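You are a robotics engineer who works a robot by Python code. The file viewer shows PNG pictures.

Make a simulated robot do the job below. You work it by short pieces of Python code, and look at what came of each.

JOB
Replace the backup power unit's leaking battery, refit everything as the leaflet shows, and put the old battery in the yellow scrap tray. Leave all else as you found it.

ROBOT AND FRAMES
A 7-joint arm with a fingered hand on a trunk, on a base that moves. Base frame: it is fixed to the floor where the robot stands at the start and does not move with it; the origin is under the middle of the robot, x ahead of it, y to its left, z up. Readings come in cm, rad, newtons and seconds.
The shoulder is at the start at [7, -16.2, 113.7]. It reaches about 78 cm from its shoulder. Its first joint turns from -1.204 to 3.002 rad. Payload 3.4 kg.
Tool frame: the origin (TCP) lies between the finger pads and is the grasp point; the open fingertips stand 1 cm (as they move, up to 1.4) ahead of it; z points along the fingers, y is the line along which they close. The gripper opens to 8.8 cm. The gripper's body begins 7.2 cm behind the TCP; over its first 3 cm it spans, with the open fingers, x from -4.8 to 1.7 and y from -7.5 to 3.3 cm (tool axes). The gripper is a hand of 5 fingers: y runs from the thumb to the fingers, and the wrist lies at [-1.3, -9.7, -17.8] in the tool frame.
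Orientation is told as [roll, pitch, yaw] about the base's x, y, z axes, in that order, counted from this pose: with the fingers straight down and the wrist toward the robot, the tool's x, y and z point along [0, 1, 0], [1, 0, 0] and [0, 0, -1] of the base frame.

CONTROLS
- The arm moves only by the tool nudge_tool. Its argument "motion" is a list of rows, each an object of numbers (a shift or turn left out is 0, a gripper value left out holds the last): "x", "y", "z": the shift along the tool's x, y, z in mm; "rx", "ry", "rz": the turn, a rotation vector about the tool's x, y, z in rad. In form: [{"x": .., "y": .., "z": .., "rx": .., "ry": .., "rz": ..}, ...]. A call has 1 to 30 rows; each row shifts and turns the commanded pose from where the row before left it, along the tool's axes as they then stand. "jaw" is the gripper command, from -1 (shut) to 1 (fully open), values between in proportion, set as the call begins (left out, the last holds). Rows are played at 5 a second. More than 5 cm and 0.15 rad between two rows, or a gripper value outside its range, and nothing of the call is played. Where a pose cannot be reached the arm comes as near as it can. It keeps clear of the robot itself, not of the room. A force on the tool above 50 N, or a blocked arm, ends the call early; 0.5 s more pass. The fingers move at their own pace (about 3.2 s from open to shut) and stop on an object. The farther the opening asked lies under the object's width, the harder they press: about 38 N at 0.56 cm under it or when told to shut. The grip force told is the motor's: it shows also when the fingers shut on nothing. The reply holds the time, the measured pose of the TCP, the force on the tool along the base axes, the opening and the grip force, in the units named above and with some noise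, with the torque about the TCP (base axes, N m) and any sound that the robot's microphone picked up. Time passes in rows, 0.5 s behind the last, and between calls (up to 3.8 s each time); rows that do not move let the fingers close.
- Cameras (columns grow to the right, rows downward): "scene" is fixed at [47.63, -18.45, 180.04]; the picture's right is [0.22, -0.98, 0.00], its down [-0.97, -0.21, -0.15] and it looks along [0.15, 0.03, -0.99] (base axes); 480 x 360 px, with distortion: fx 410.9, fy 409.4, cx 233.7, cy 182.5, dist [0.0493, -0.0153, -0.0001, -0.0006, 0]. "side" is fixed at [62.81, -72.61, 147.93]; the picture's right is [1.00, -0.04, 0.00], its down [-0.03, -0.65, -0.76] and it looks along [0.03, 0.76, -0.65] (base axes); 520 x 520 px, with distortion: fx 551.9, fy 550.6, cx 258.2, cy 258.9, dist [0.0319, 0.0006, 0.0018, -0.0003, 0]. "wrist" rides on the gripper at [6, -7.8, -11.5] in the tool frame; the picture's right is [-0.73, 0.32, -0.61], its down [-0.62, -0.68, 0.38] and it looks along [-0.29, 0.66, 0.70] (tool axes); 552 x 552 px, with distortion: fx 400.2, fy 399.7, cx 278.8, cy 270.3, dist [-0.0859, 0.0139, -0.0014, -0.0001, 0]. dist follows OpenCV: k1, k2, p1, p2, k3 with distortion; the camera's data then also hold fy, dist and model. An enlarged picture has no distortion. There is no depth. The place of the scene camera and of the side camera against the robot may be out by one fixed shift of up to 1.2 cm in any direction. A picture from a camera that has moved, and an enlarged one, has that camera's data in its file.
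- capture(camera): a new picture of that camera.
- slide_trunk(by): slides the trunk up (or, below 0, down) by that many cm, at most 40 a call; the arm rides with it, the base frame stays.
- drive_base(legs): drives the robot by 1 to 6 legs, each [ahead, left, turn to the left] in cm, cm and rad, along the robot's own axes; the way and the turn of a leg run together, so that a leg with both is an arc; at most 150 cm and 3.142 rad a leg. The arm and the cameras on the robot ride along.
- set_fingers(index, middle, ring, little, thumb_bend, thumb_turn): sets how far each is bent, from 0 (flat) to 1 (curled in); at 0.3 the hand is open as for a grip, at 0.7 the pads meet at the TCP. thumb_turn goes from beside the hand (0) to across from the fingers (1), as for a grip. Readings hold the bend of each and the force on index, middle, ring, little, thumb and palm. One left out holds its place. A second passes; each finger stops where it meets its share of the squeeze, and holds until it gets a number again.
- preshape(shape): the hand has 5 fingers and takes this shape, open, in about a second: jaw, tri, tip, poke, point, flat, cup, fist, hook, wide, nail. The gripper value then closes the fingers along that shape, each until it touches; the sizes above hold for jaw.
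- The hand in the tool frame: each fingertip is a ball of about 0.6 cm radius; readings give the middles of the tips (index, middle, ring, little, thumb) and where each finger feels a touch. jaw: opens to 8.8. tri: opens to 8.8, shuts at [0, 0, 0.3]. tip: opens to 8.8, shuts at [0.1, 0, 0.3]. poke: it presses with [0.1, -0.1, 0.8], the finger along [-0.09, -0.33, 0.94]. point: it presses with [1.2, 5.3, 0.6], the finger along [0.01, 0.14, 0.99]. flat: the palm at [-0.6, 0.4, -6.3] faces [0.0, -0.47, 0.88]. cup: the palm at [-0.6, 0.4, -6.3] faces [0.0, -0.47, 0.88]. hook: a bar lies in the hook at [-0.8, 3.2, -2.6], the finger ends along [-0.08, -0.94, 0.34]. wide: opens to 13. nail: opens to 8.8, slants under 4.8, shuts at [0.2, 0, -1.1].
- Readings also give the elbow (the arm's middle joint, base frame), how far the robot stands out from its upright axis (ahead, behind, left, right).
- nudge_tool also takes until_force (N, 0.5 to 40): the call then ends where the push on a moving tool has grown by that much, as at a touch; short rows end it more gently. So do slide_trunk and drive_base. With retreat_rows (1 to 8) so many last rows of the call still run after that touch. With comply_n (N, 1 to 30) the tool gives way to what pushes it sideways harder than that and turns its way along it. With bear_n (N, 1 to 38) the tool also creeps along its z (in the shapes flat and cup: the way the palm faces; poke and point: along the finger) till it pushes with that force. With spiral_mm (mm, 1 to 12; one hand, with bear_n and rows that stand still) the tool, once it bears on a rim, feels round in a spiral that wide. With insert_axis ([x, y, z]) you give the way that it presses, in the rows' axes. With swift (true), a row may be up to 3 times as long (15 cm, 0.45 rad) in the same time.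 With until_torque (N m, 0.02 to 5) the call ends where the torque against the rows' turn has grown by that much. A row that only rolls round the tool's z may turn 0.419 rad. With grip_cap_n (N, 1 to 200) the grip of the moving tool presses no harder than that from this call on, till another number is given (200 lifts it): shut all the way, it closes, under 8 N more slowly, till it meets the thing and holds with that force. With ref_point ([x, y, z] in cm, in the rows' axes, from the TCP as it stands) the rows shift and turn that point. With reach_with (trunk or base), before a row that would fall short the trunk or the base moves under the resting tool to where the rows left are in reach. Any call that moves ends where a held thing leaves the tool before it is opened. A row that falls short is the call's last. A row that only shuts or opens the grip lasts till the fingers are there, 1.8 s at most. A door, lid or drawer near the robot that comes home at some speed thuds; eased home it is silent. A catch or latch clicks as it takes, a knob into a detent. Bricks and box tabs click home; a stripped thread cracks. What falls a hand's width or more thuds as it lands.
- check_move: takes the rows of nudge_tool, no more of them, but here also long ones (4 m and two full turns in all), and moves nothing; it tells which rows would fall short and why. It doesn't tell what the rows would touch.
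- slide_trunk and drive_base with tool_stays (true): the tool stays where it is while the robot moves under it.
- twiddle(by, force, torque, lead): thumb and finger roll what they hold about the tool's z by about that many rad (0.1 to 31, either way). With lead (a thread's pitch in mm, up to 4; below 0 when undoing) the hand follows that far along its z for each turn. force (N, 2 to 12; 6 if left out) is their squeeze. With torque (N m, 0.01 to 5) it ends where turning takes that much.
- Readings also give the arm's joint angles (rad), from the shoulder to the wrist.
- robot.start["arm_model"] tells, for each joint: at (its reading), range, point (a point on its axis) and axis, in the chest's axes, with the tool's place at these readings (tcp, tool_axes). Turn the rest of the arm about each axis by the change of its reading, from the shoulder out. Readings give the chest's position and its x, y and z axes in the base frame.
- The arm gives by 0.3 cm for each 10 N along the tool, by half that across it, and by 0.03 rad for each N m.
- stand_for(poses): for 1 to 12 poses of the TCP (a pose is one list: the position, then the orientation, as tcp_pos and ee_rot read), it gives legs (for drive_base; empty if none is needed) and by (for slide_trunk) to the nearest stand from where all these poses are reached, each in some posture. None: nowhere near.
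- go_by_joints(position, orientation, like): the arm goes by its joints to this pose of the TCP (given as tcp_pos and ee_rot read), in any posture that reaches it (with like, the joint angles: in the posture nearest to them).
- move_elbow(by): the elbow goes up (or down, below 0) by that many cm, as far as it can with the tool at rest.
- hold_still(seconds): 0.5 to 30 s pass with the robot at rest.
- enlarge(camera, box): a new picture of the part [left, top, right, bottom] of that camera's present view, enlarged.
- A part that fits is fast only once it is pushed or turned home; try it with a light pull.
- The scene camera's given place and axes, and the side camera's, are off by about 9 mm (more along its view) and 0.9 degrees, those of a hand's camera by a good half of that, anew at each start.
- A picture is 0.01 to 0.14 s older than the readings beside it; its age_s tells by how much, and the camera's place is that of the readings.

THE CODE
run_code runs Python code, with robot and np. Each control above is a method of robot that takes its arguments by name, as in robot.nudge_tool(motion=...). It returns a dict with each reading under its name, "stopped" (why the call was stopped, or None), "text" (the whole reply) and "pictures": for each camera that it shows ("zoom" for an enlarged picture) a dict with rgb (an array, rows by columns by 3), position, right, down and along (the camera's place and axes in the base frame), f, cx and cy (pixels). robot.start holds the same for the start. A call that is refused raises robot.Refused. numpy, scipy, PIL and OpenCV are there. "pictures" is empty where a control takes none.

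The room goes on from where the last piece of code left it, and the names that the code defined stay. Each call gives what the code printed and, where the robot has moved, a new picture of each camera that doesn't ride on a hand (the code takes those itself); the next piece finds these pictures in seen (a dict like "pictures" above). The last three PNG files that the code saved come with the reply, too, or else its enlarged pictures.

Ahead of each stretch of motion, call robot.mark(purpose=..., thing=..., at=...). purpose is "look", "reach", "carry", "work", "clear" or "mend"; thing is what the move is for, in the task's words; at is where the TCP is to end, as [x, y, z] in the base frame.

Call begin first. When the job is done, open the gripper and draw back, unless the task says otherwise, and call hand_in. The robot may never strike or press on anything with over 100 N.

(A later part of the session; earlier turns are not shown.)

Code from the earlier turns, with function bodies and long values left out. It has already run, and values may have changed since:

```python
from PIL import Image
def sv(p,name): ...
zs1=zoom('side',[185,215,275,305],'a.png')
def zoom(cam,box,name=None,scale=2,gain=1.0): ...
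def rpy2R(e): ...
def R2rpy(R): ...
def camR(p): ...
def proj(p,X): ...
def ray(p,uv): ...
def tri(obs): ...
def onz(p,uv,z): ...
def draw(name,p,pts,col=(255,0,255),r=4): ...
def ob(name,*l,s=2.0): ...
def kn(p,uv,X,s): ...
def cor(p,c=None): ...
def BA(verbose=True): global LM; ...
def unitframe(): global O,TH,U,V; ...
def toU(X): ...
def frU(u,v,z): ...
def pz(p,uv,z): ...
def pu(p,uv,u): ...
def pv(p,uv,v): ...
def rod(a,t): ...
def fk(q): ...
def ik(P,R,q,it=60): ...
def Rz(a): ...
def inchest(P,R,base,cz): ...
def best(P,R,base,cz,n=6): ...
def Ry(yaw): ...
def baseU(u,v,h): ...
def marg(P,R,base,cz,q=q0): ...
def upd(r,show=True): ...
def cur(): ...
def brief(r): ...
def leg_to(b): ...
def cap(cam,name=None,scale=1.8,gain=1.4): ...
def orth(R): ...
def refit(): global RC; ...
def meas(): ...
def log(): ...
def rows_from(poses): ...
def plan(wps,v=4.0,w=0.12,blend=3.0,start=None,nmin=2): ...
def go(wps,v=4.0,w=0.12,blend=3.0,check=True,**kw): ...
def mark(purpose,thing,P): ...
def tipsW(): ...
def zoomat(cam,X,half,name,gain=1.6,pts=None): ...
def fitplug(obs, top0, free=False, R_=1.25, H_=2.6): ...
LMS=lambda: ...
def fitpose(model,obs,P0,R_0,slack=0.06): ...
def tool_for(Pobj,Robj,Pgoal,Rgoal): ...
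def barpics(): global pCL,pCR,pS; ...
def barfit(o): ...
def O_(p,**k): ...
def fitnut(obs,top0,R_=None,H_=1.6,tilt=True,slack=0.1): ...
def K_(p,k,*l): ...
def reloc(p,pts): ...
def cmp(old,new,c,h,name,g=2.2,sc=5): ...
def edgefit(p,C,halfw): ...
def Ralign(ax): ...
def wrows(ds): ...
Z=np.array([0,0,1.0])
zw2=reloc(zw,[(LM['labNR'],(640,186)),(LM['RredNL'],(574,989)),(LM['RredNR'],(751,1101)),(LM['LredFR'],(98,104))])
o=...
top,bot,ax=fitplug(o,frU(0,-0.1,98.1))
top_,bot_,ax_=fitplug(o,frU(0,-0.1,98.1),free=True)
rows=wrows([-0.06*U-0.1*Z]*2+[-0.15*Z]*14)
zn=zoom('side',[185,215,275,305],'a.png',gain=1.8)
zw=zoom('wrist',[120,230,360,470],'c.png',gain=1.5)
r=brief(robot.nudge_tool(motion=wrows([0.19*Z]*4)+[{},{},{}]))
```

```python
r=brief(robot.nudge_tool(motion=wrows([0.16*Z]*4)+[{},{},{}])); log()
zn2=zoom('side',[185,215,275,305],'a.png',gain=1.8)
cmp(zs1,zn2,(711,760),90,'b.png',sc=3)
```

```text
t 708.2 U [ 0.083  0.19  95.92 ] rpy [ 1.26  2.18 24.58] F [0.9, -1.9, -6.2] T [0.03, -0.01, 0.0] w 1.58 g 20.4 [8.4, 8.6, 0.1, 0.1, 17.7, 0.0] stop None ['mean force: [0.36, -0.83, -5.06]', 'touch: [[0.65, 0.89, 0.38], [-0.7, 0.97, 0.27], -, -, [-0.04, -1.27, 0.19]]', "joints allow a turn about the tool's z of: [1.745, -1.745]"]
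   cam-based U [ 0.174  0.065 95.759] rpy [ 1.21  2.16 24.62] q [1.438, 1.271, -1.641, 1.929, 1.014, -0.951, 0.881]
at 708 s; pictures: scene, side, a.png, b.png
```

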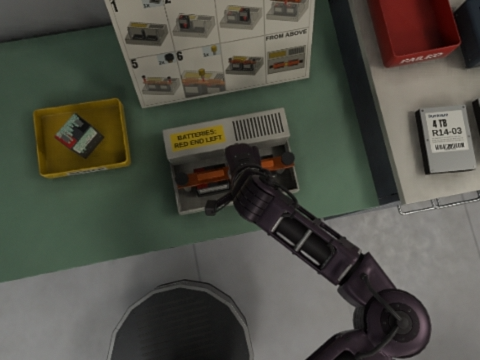

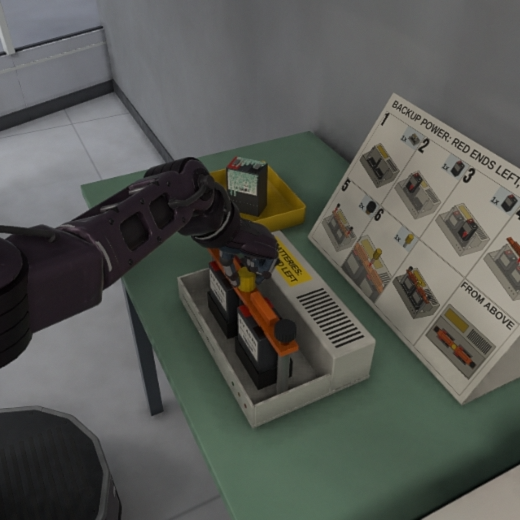

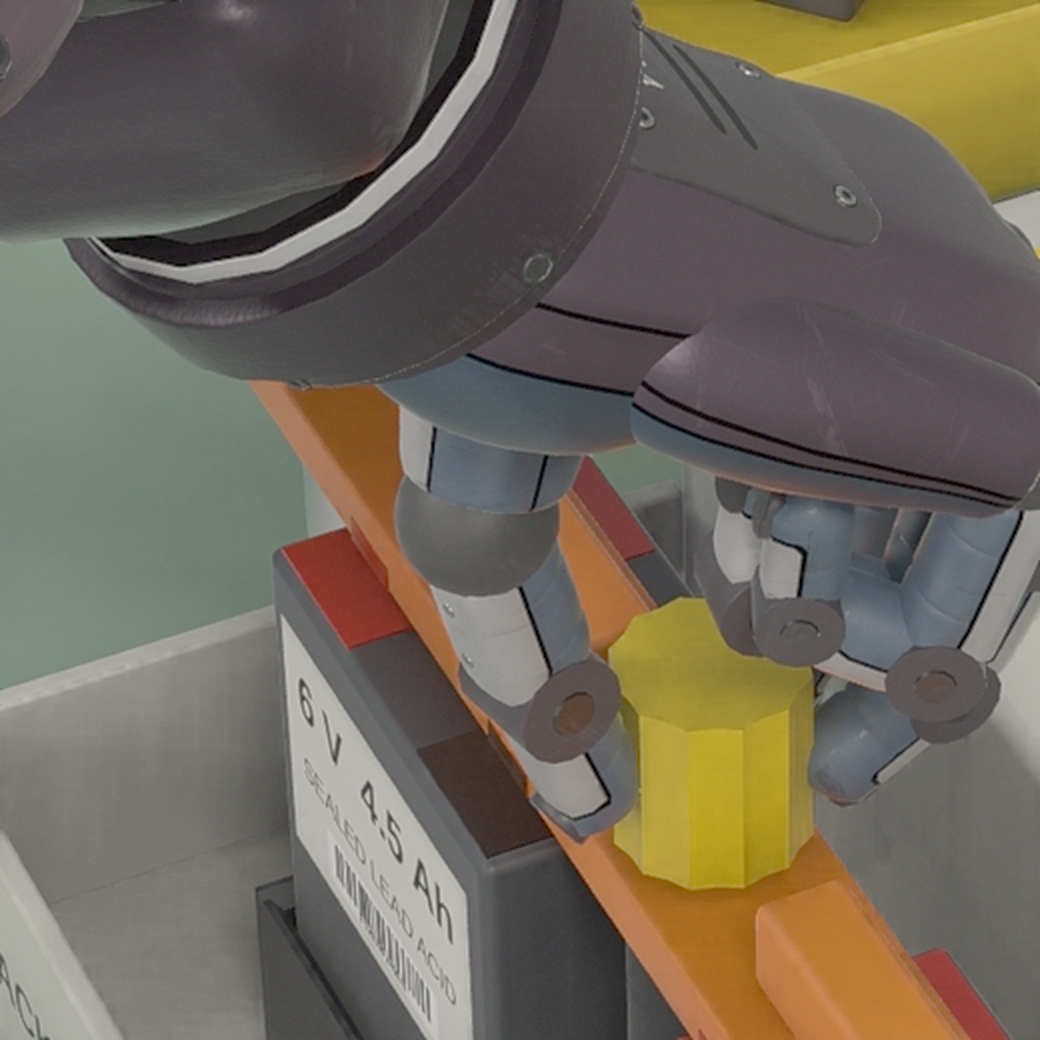

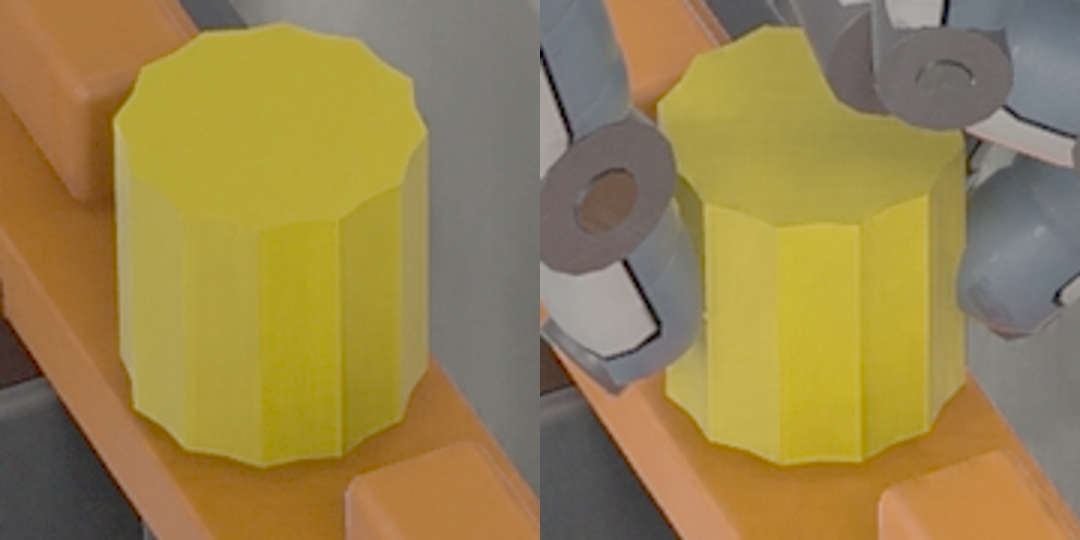

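```python
P,R=meas()
Pend=frU(-13,-2,110)
mark('clear','yellow plug',Pend)
print(robot.check_move(motion=plan([(P+[0,0,8],None),(Pend,TH)],v=3.0))['text'].split('\n')[0])
r=brief(robot.nudge_tool(motion=[{}],jaw=0.1,grip_cap_n=200))
assert r['width']>4
P,R=meas()
r=go([(P+[0,0,8],None),(Pend,TH)],v=3.0,jaw=1)
z1=zoom('side',[165,205,395,435],'a.png',gain=1.6)
z2=zoom('scene',[150,95,320,222],'b.png',gain=1.6)
pw=cap('wrist','c.png')
```

```text
every row is in reach
t 711.0 U [ 0.073  0.194 95.94 ] rpy [ 1.32  2.18 24.47] F [-0.2, 0.1, 0.2] T [-0.03, 0.0, 0.05] w 4.92 g 0.1 [0.0, 0.0, 0.0, 0.1, 0.0, 0.0] stop None ['mean force: [0.01, -0.22, -0.51]', "joints allow a turn about the tool's z of: [1.745, -1.745]"]
t 714.0 U [-13.085  -1.635 110.35 ] rpy [ 0.34  0.17 23.95] F [0.8, -0.6, 0.7] T [-0.02, -0.02, -0.03] w 8.01 g 0.0 [0.0, 0.0, 0.0, 0.0, 0.0, 0.0] stop None ["joints allow a turn about the tool's z of: [0.0, -1.222]"]
   cam-based U [-12.969  -1.975 110.379] rpy [ 0.34  0.12 23.96] q [1.693, 1.676, -1.34, 2.382, 1.381, -1.347, 0.768]
at 715 s; pictures: scene, side, a.png, b.png, c.png
```

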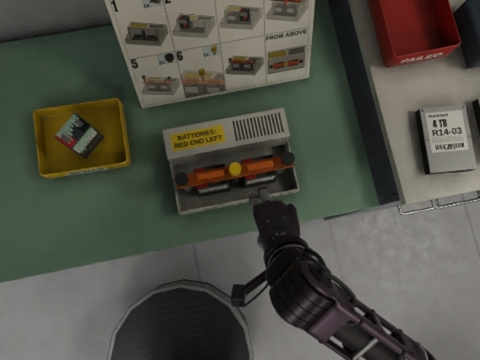

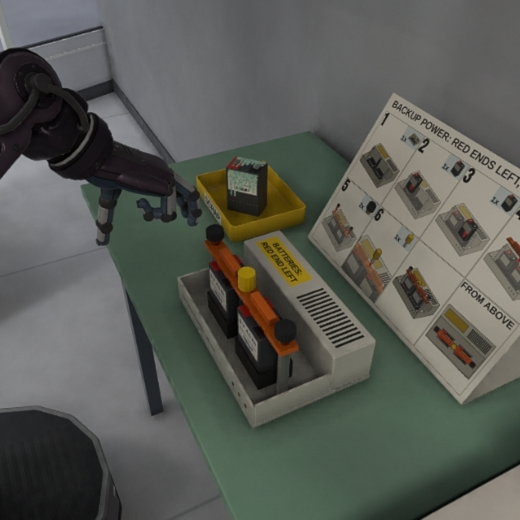

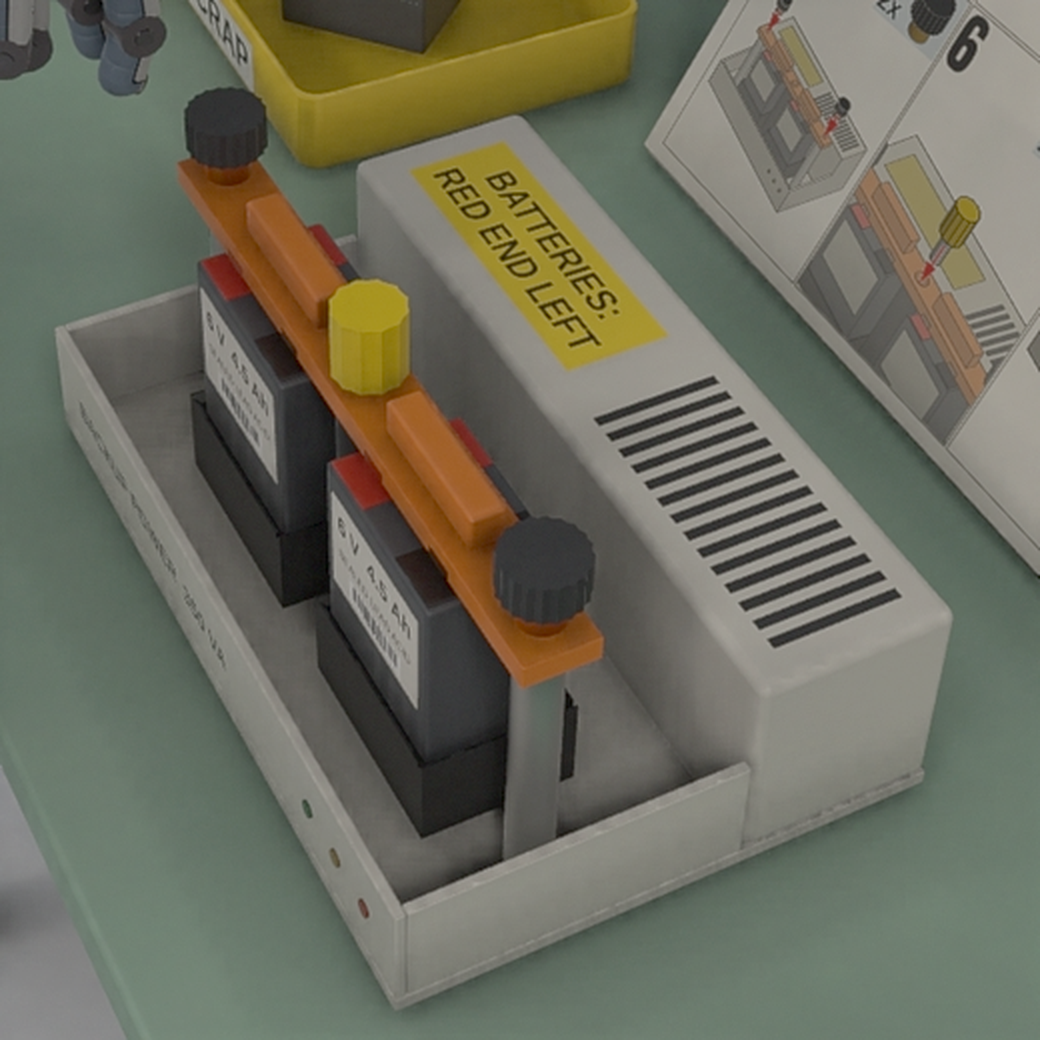

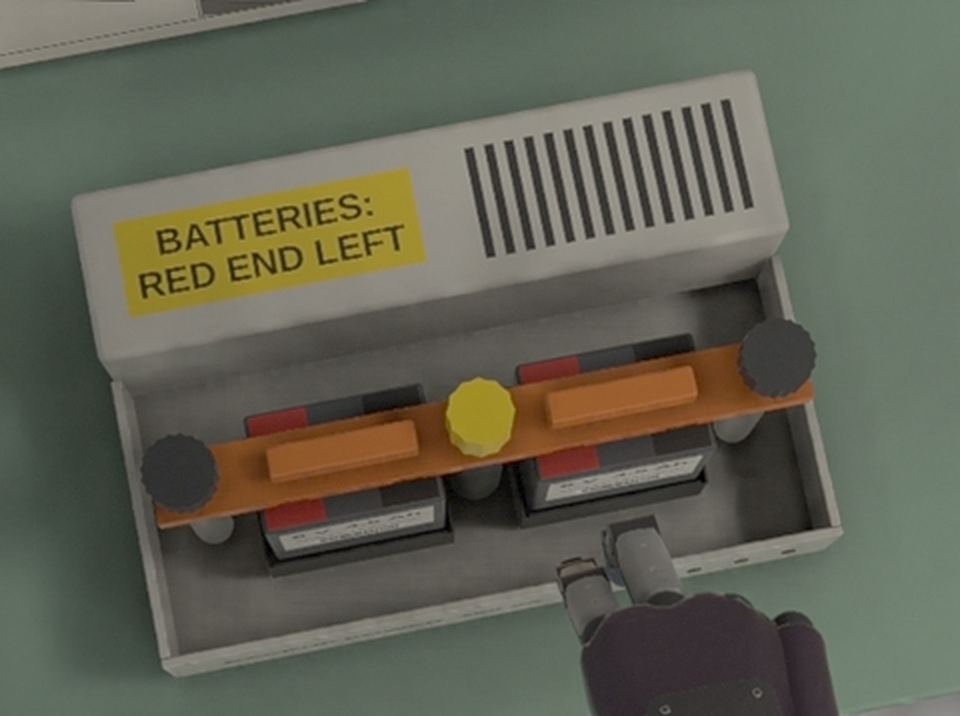

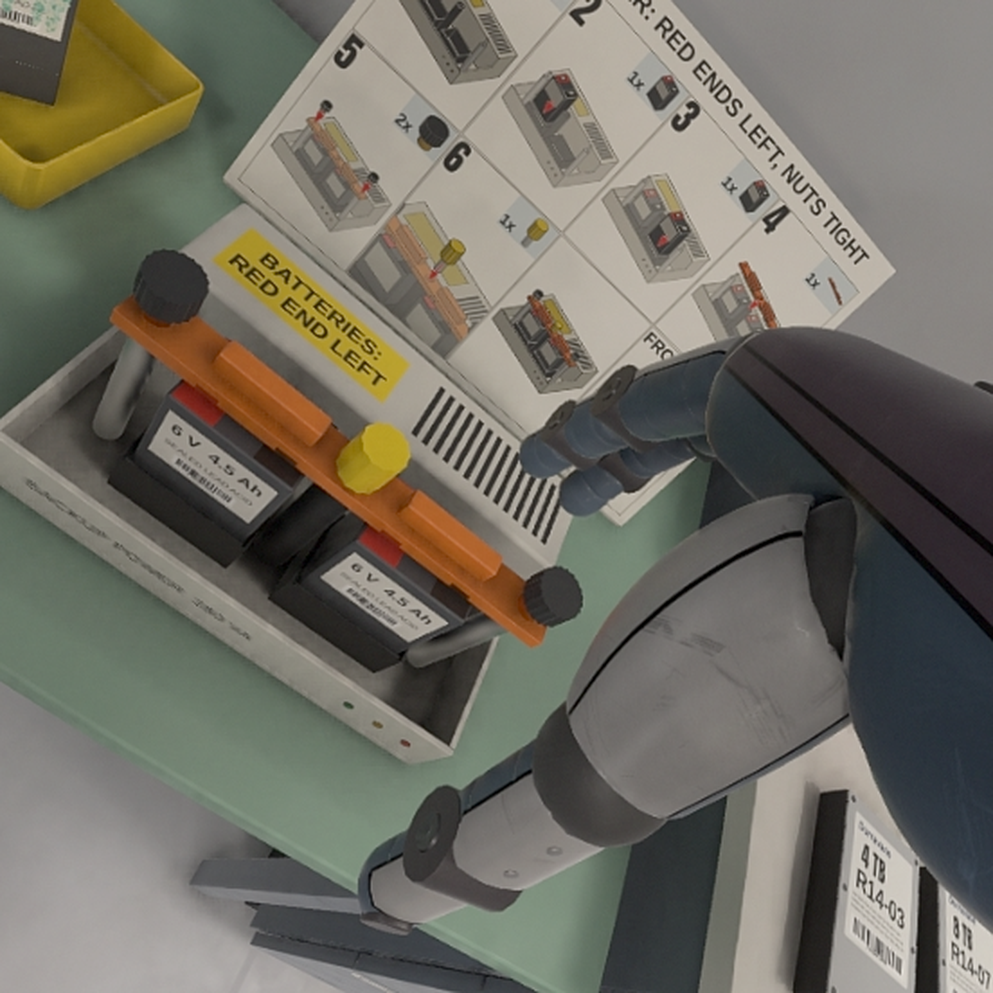

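```python
for c_,n in (('scene','a.png'),('side','b.png')):
    a=np.asarray(robot.start['pictures'][c_]['rgb']); b=np.asarray(robot.capture(camera=c_)['pictures'][c_]['rgb'])
    im=Image.fromarray(np.hstack([a,b]).astype(np.uint8)); im.resize((int(im.width*1.6),int(im.height*1.6)),Image.LANCZOS).save(n)
z3=zoom('side',[185,135,315,265],'c.png',gain=1.6)
```

```text
at 718 s; pictures: a.png, b.png, c.png
```

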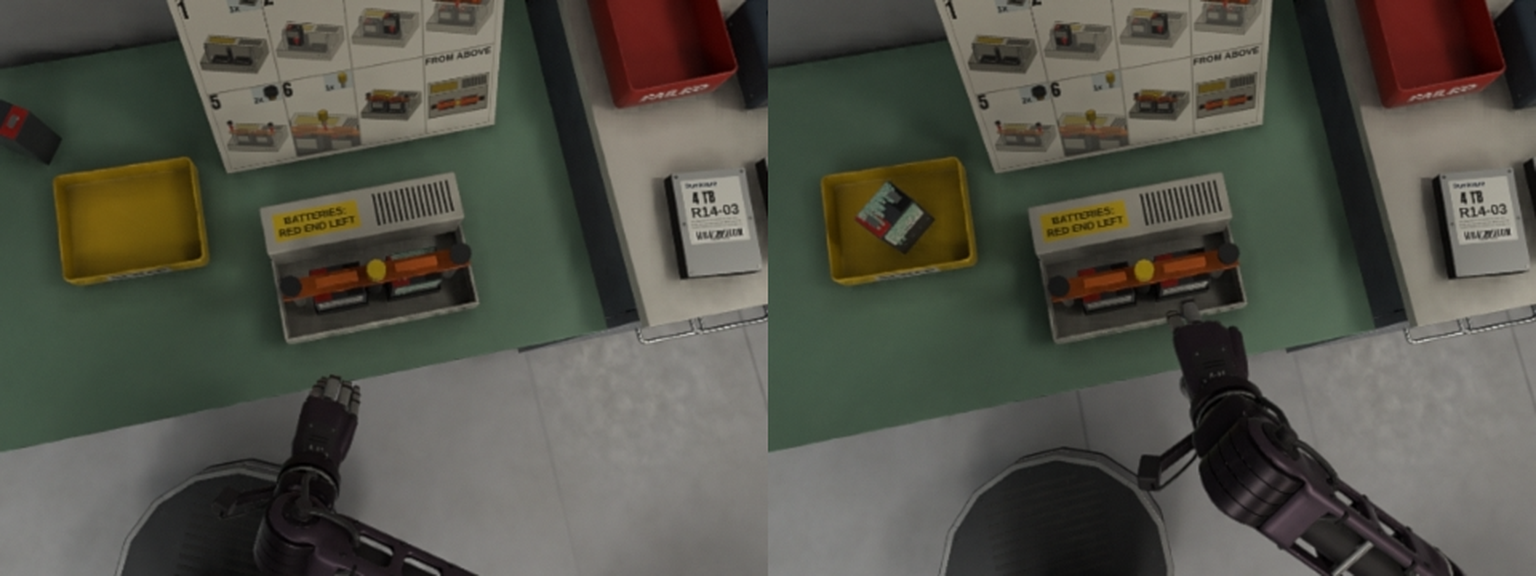

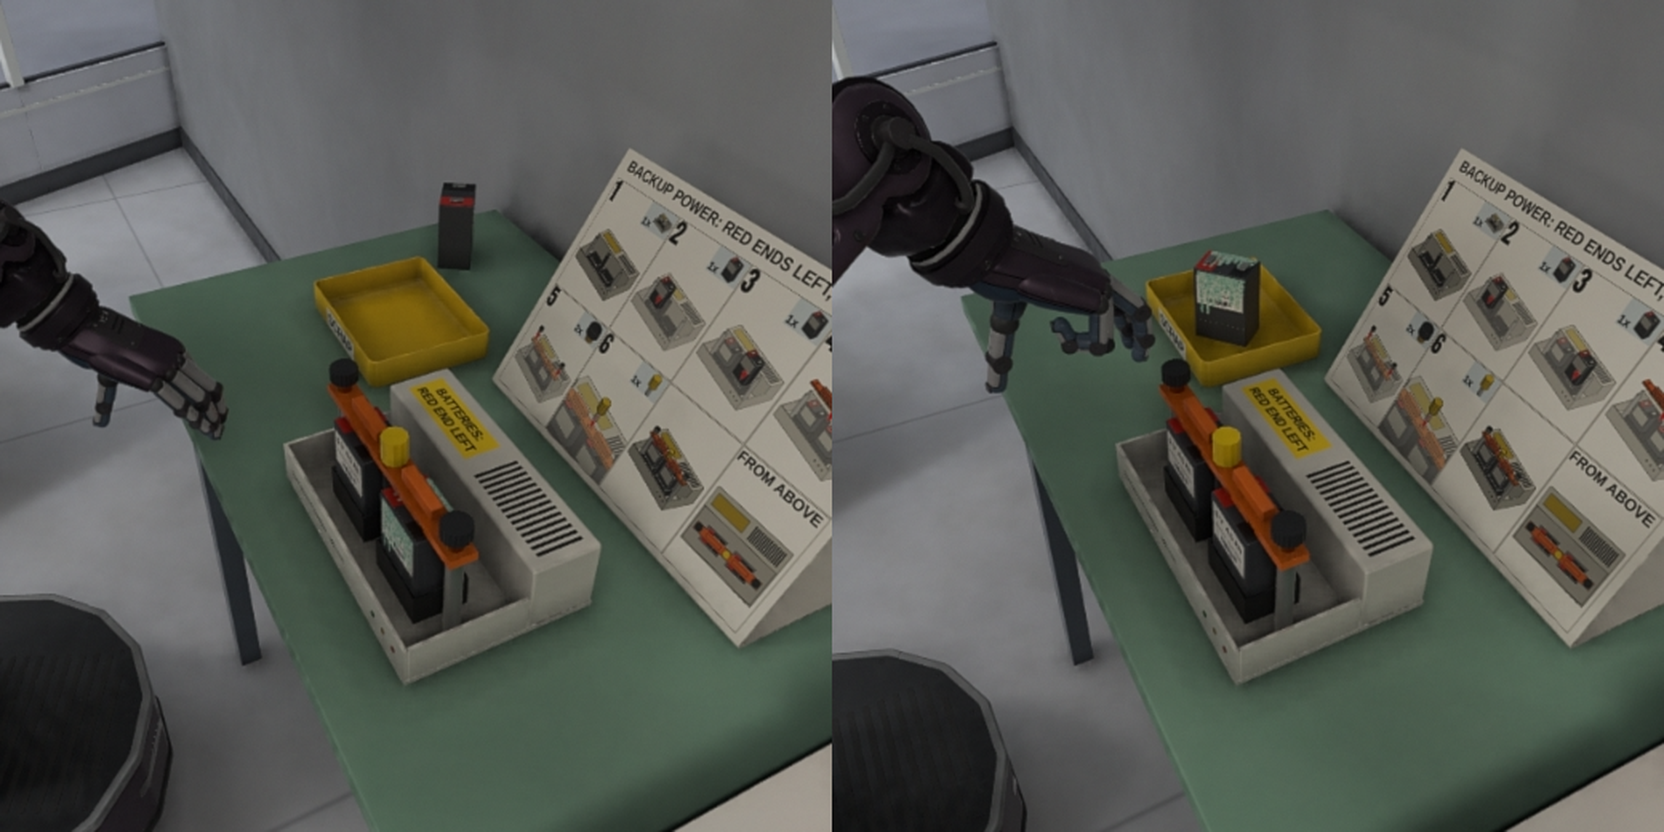

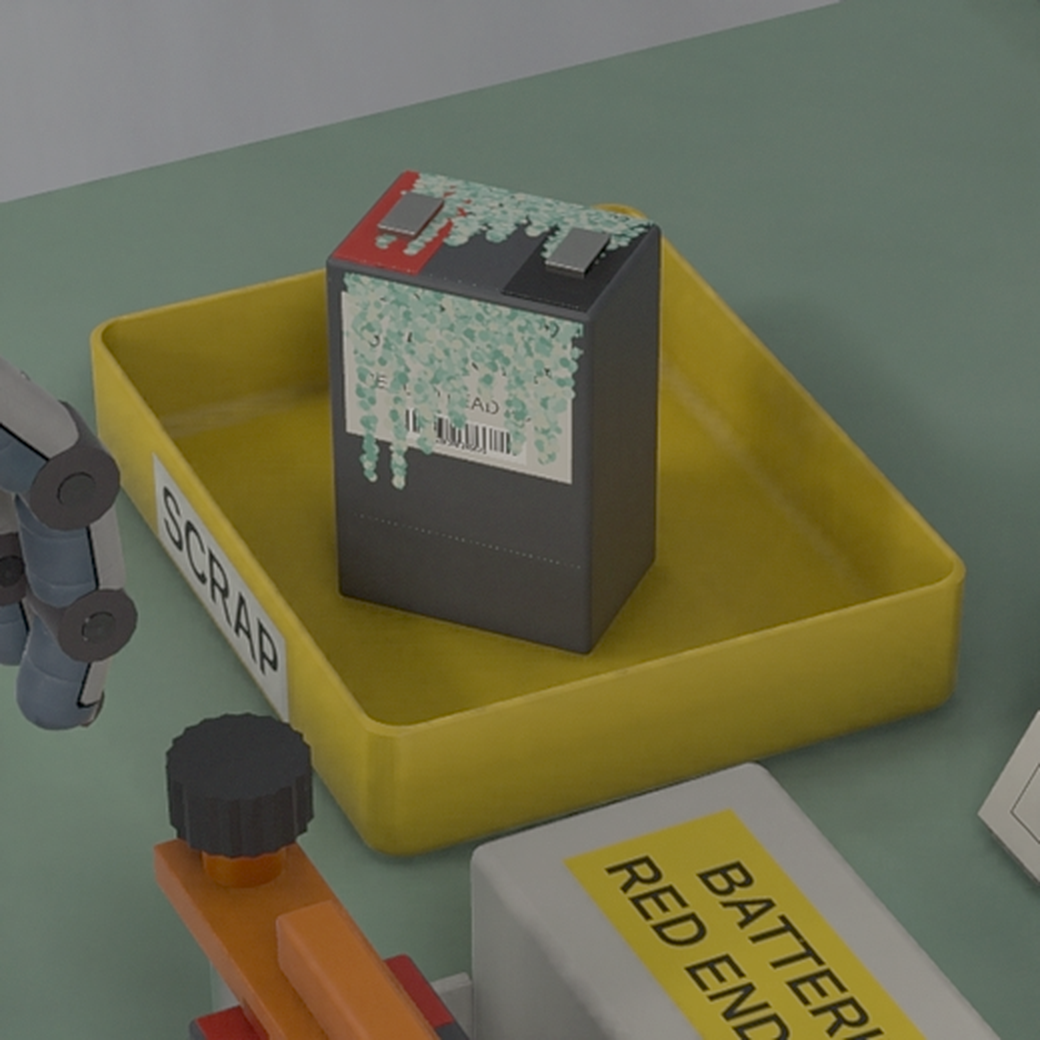

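Request:
hand_in()

```text
Handed in.
```

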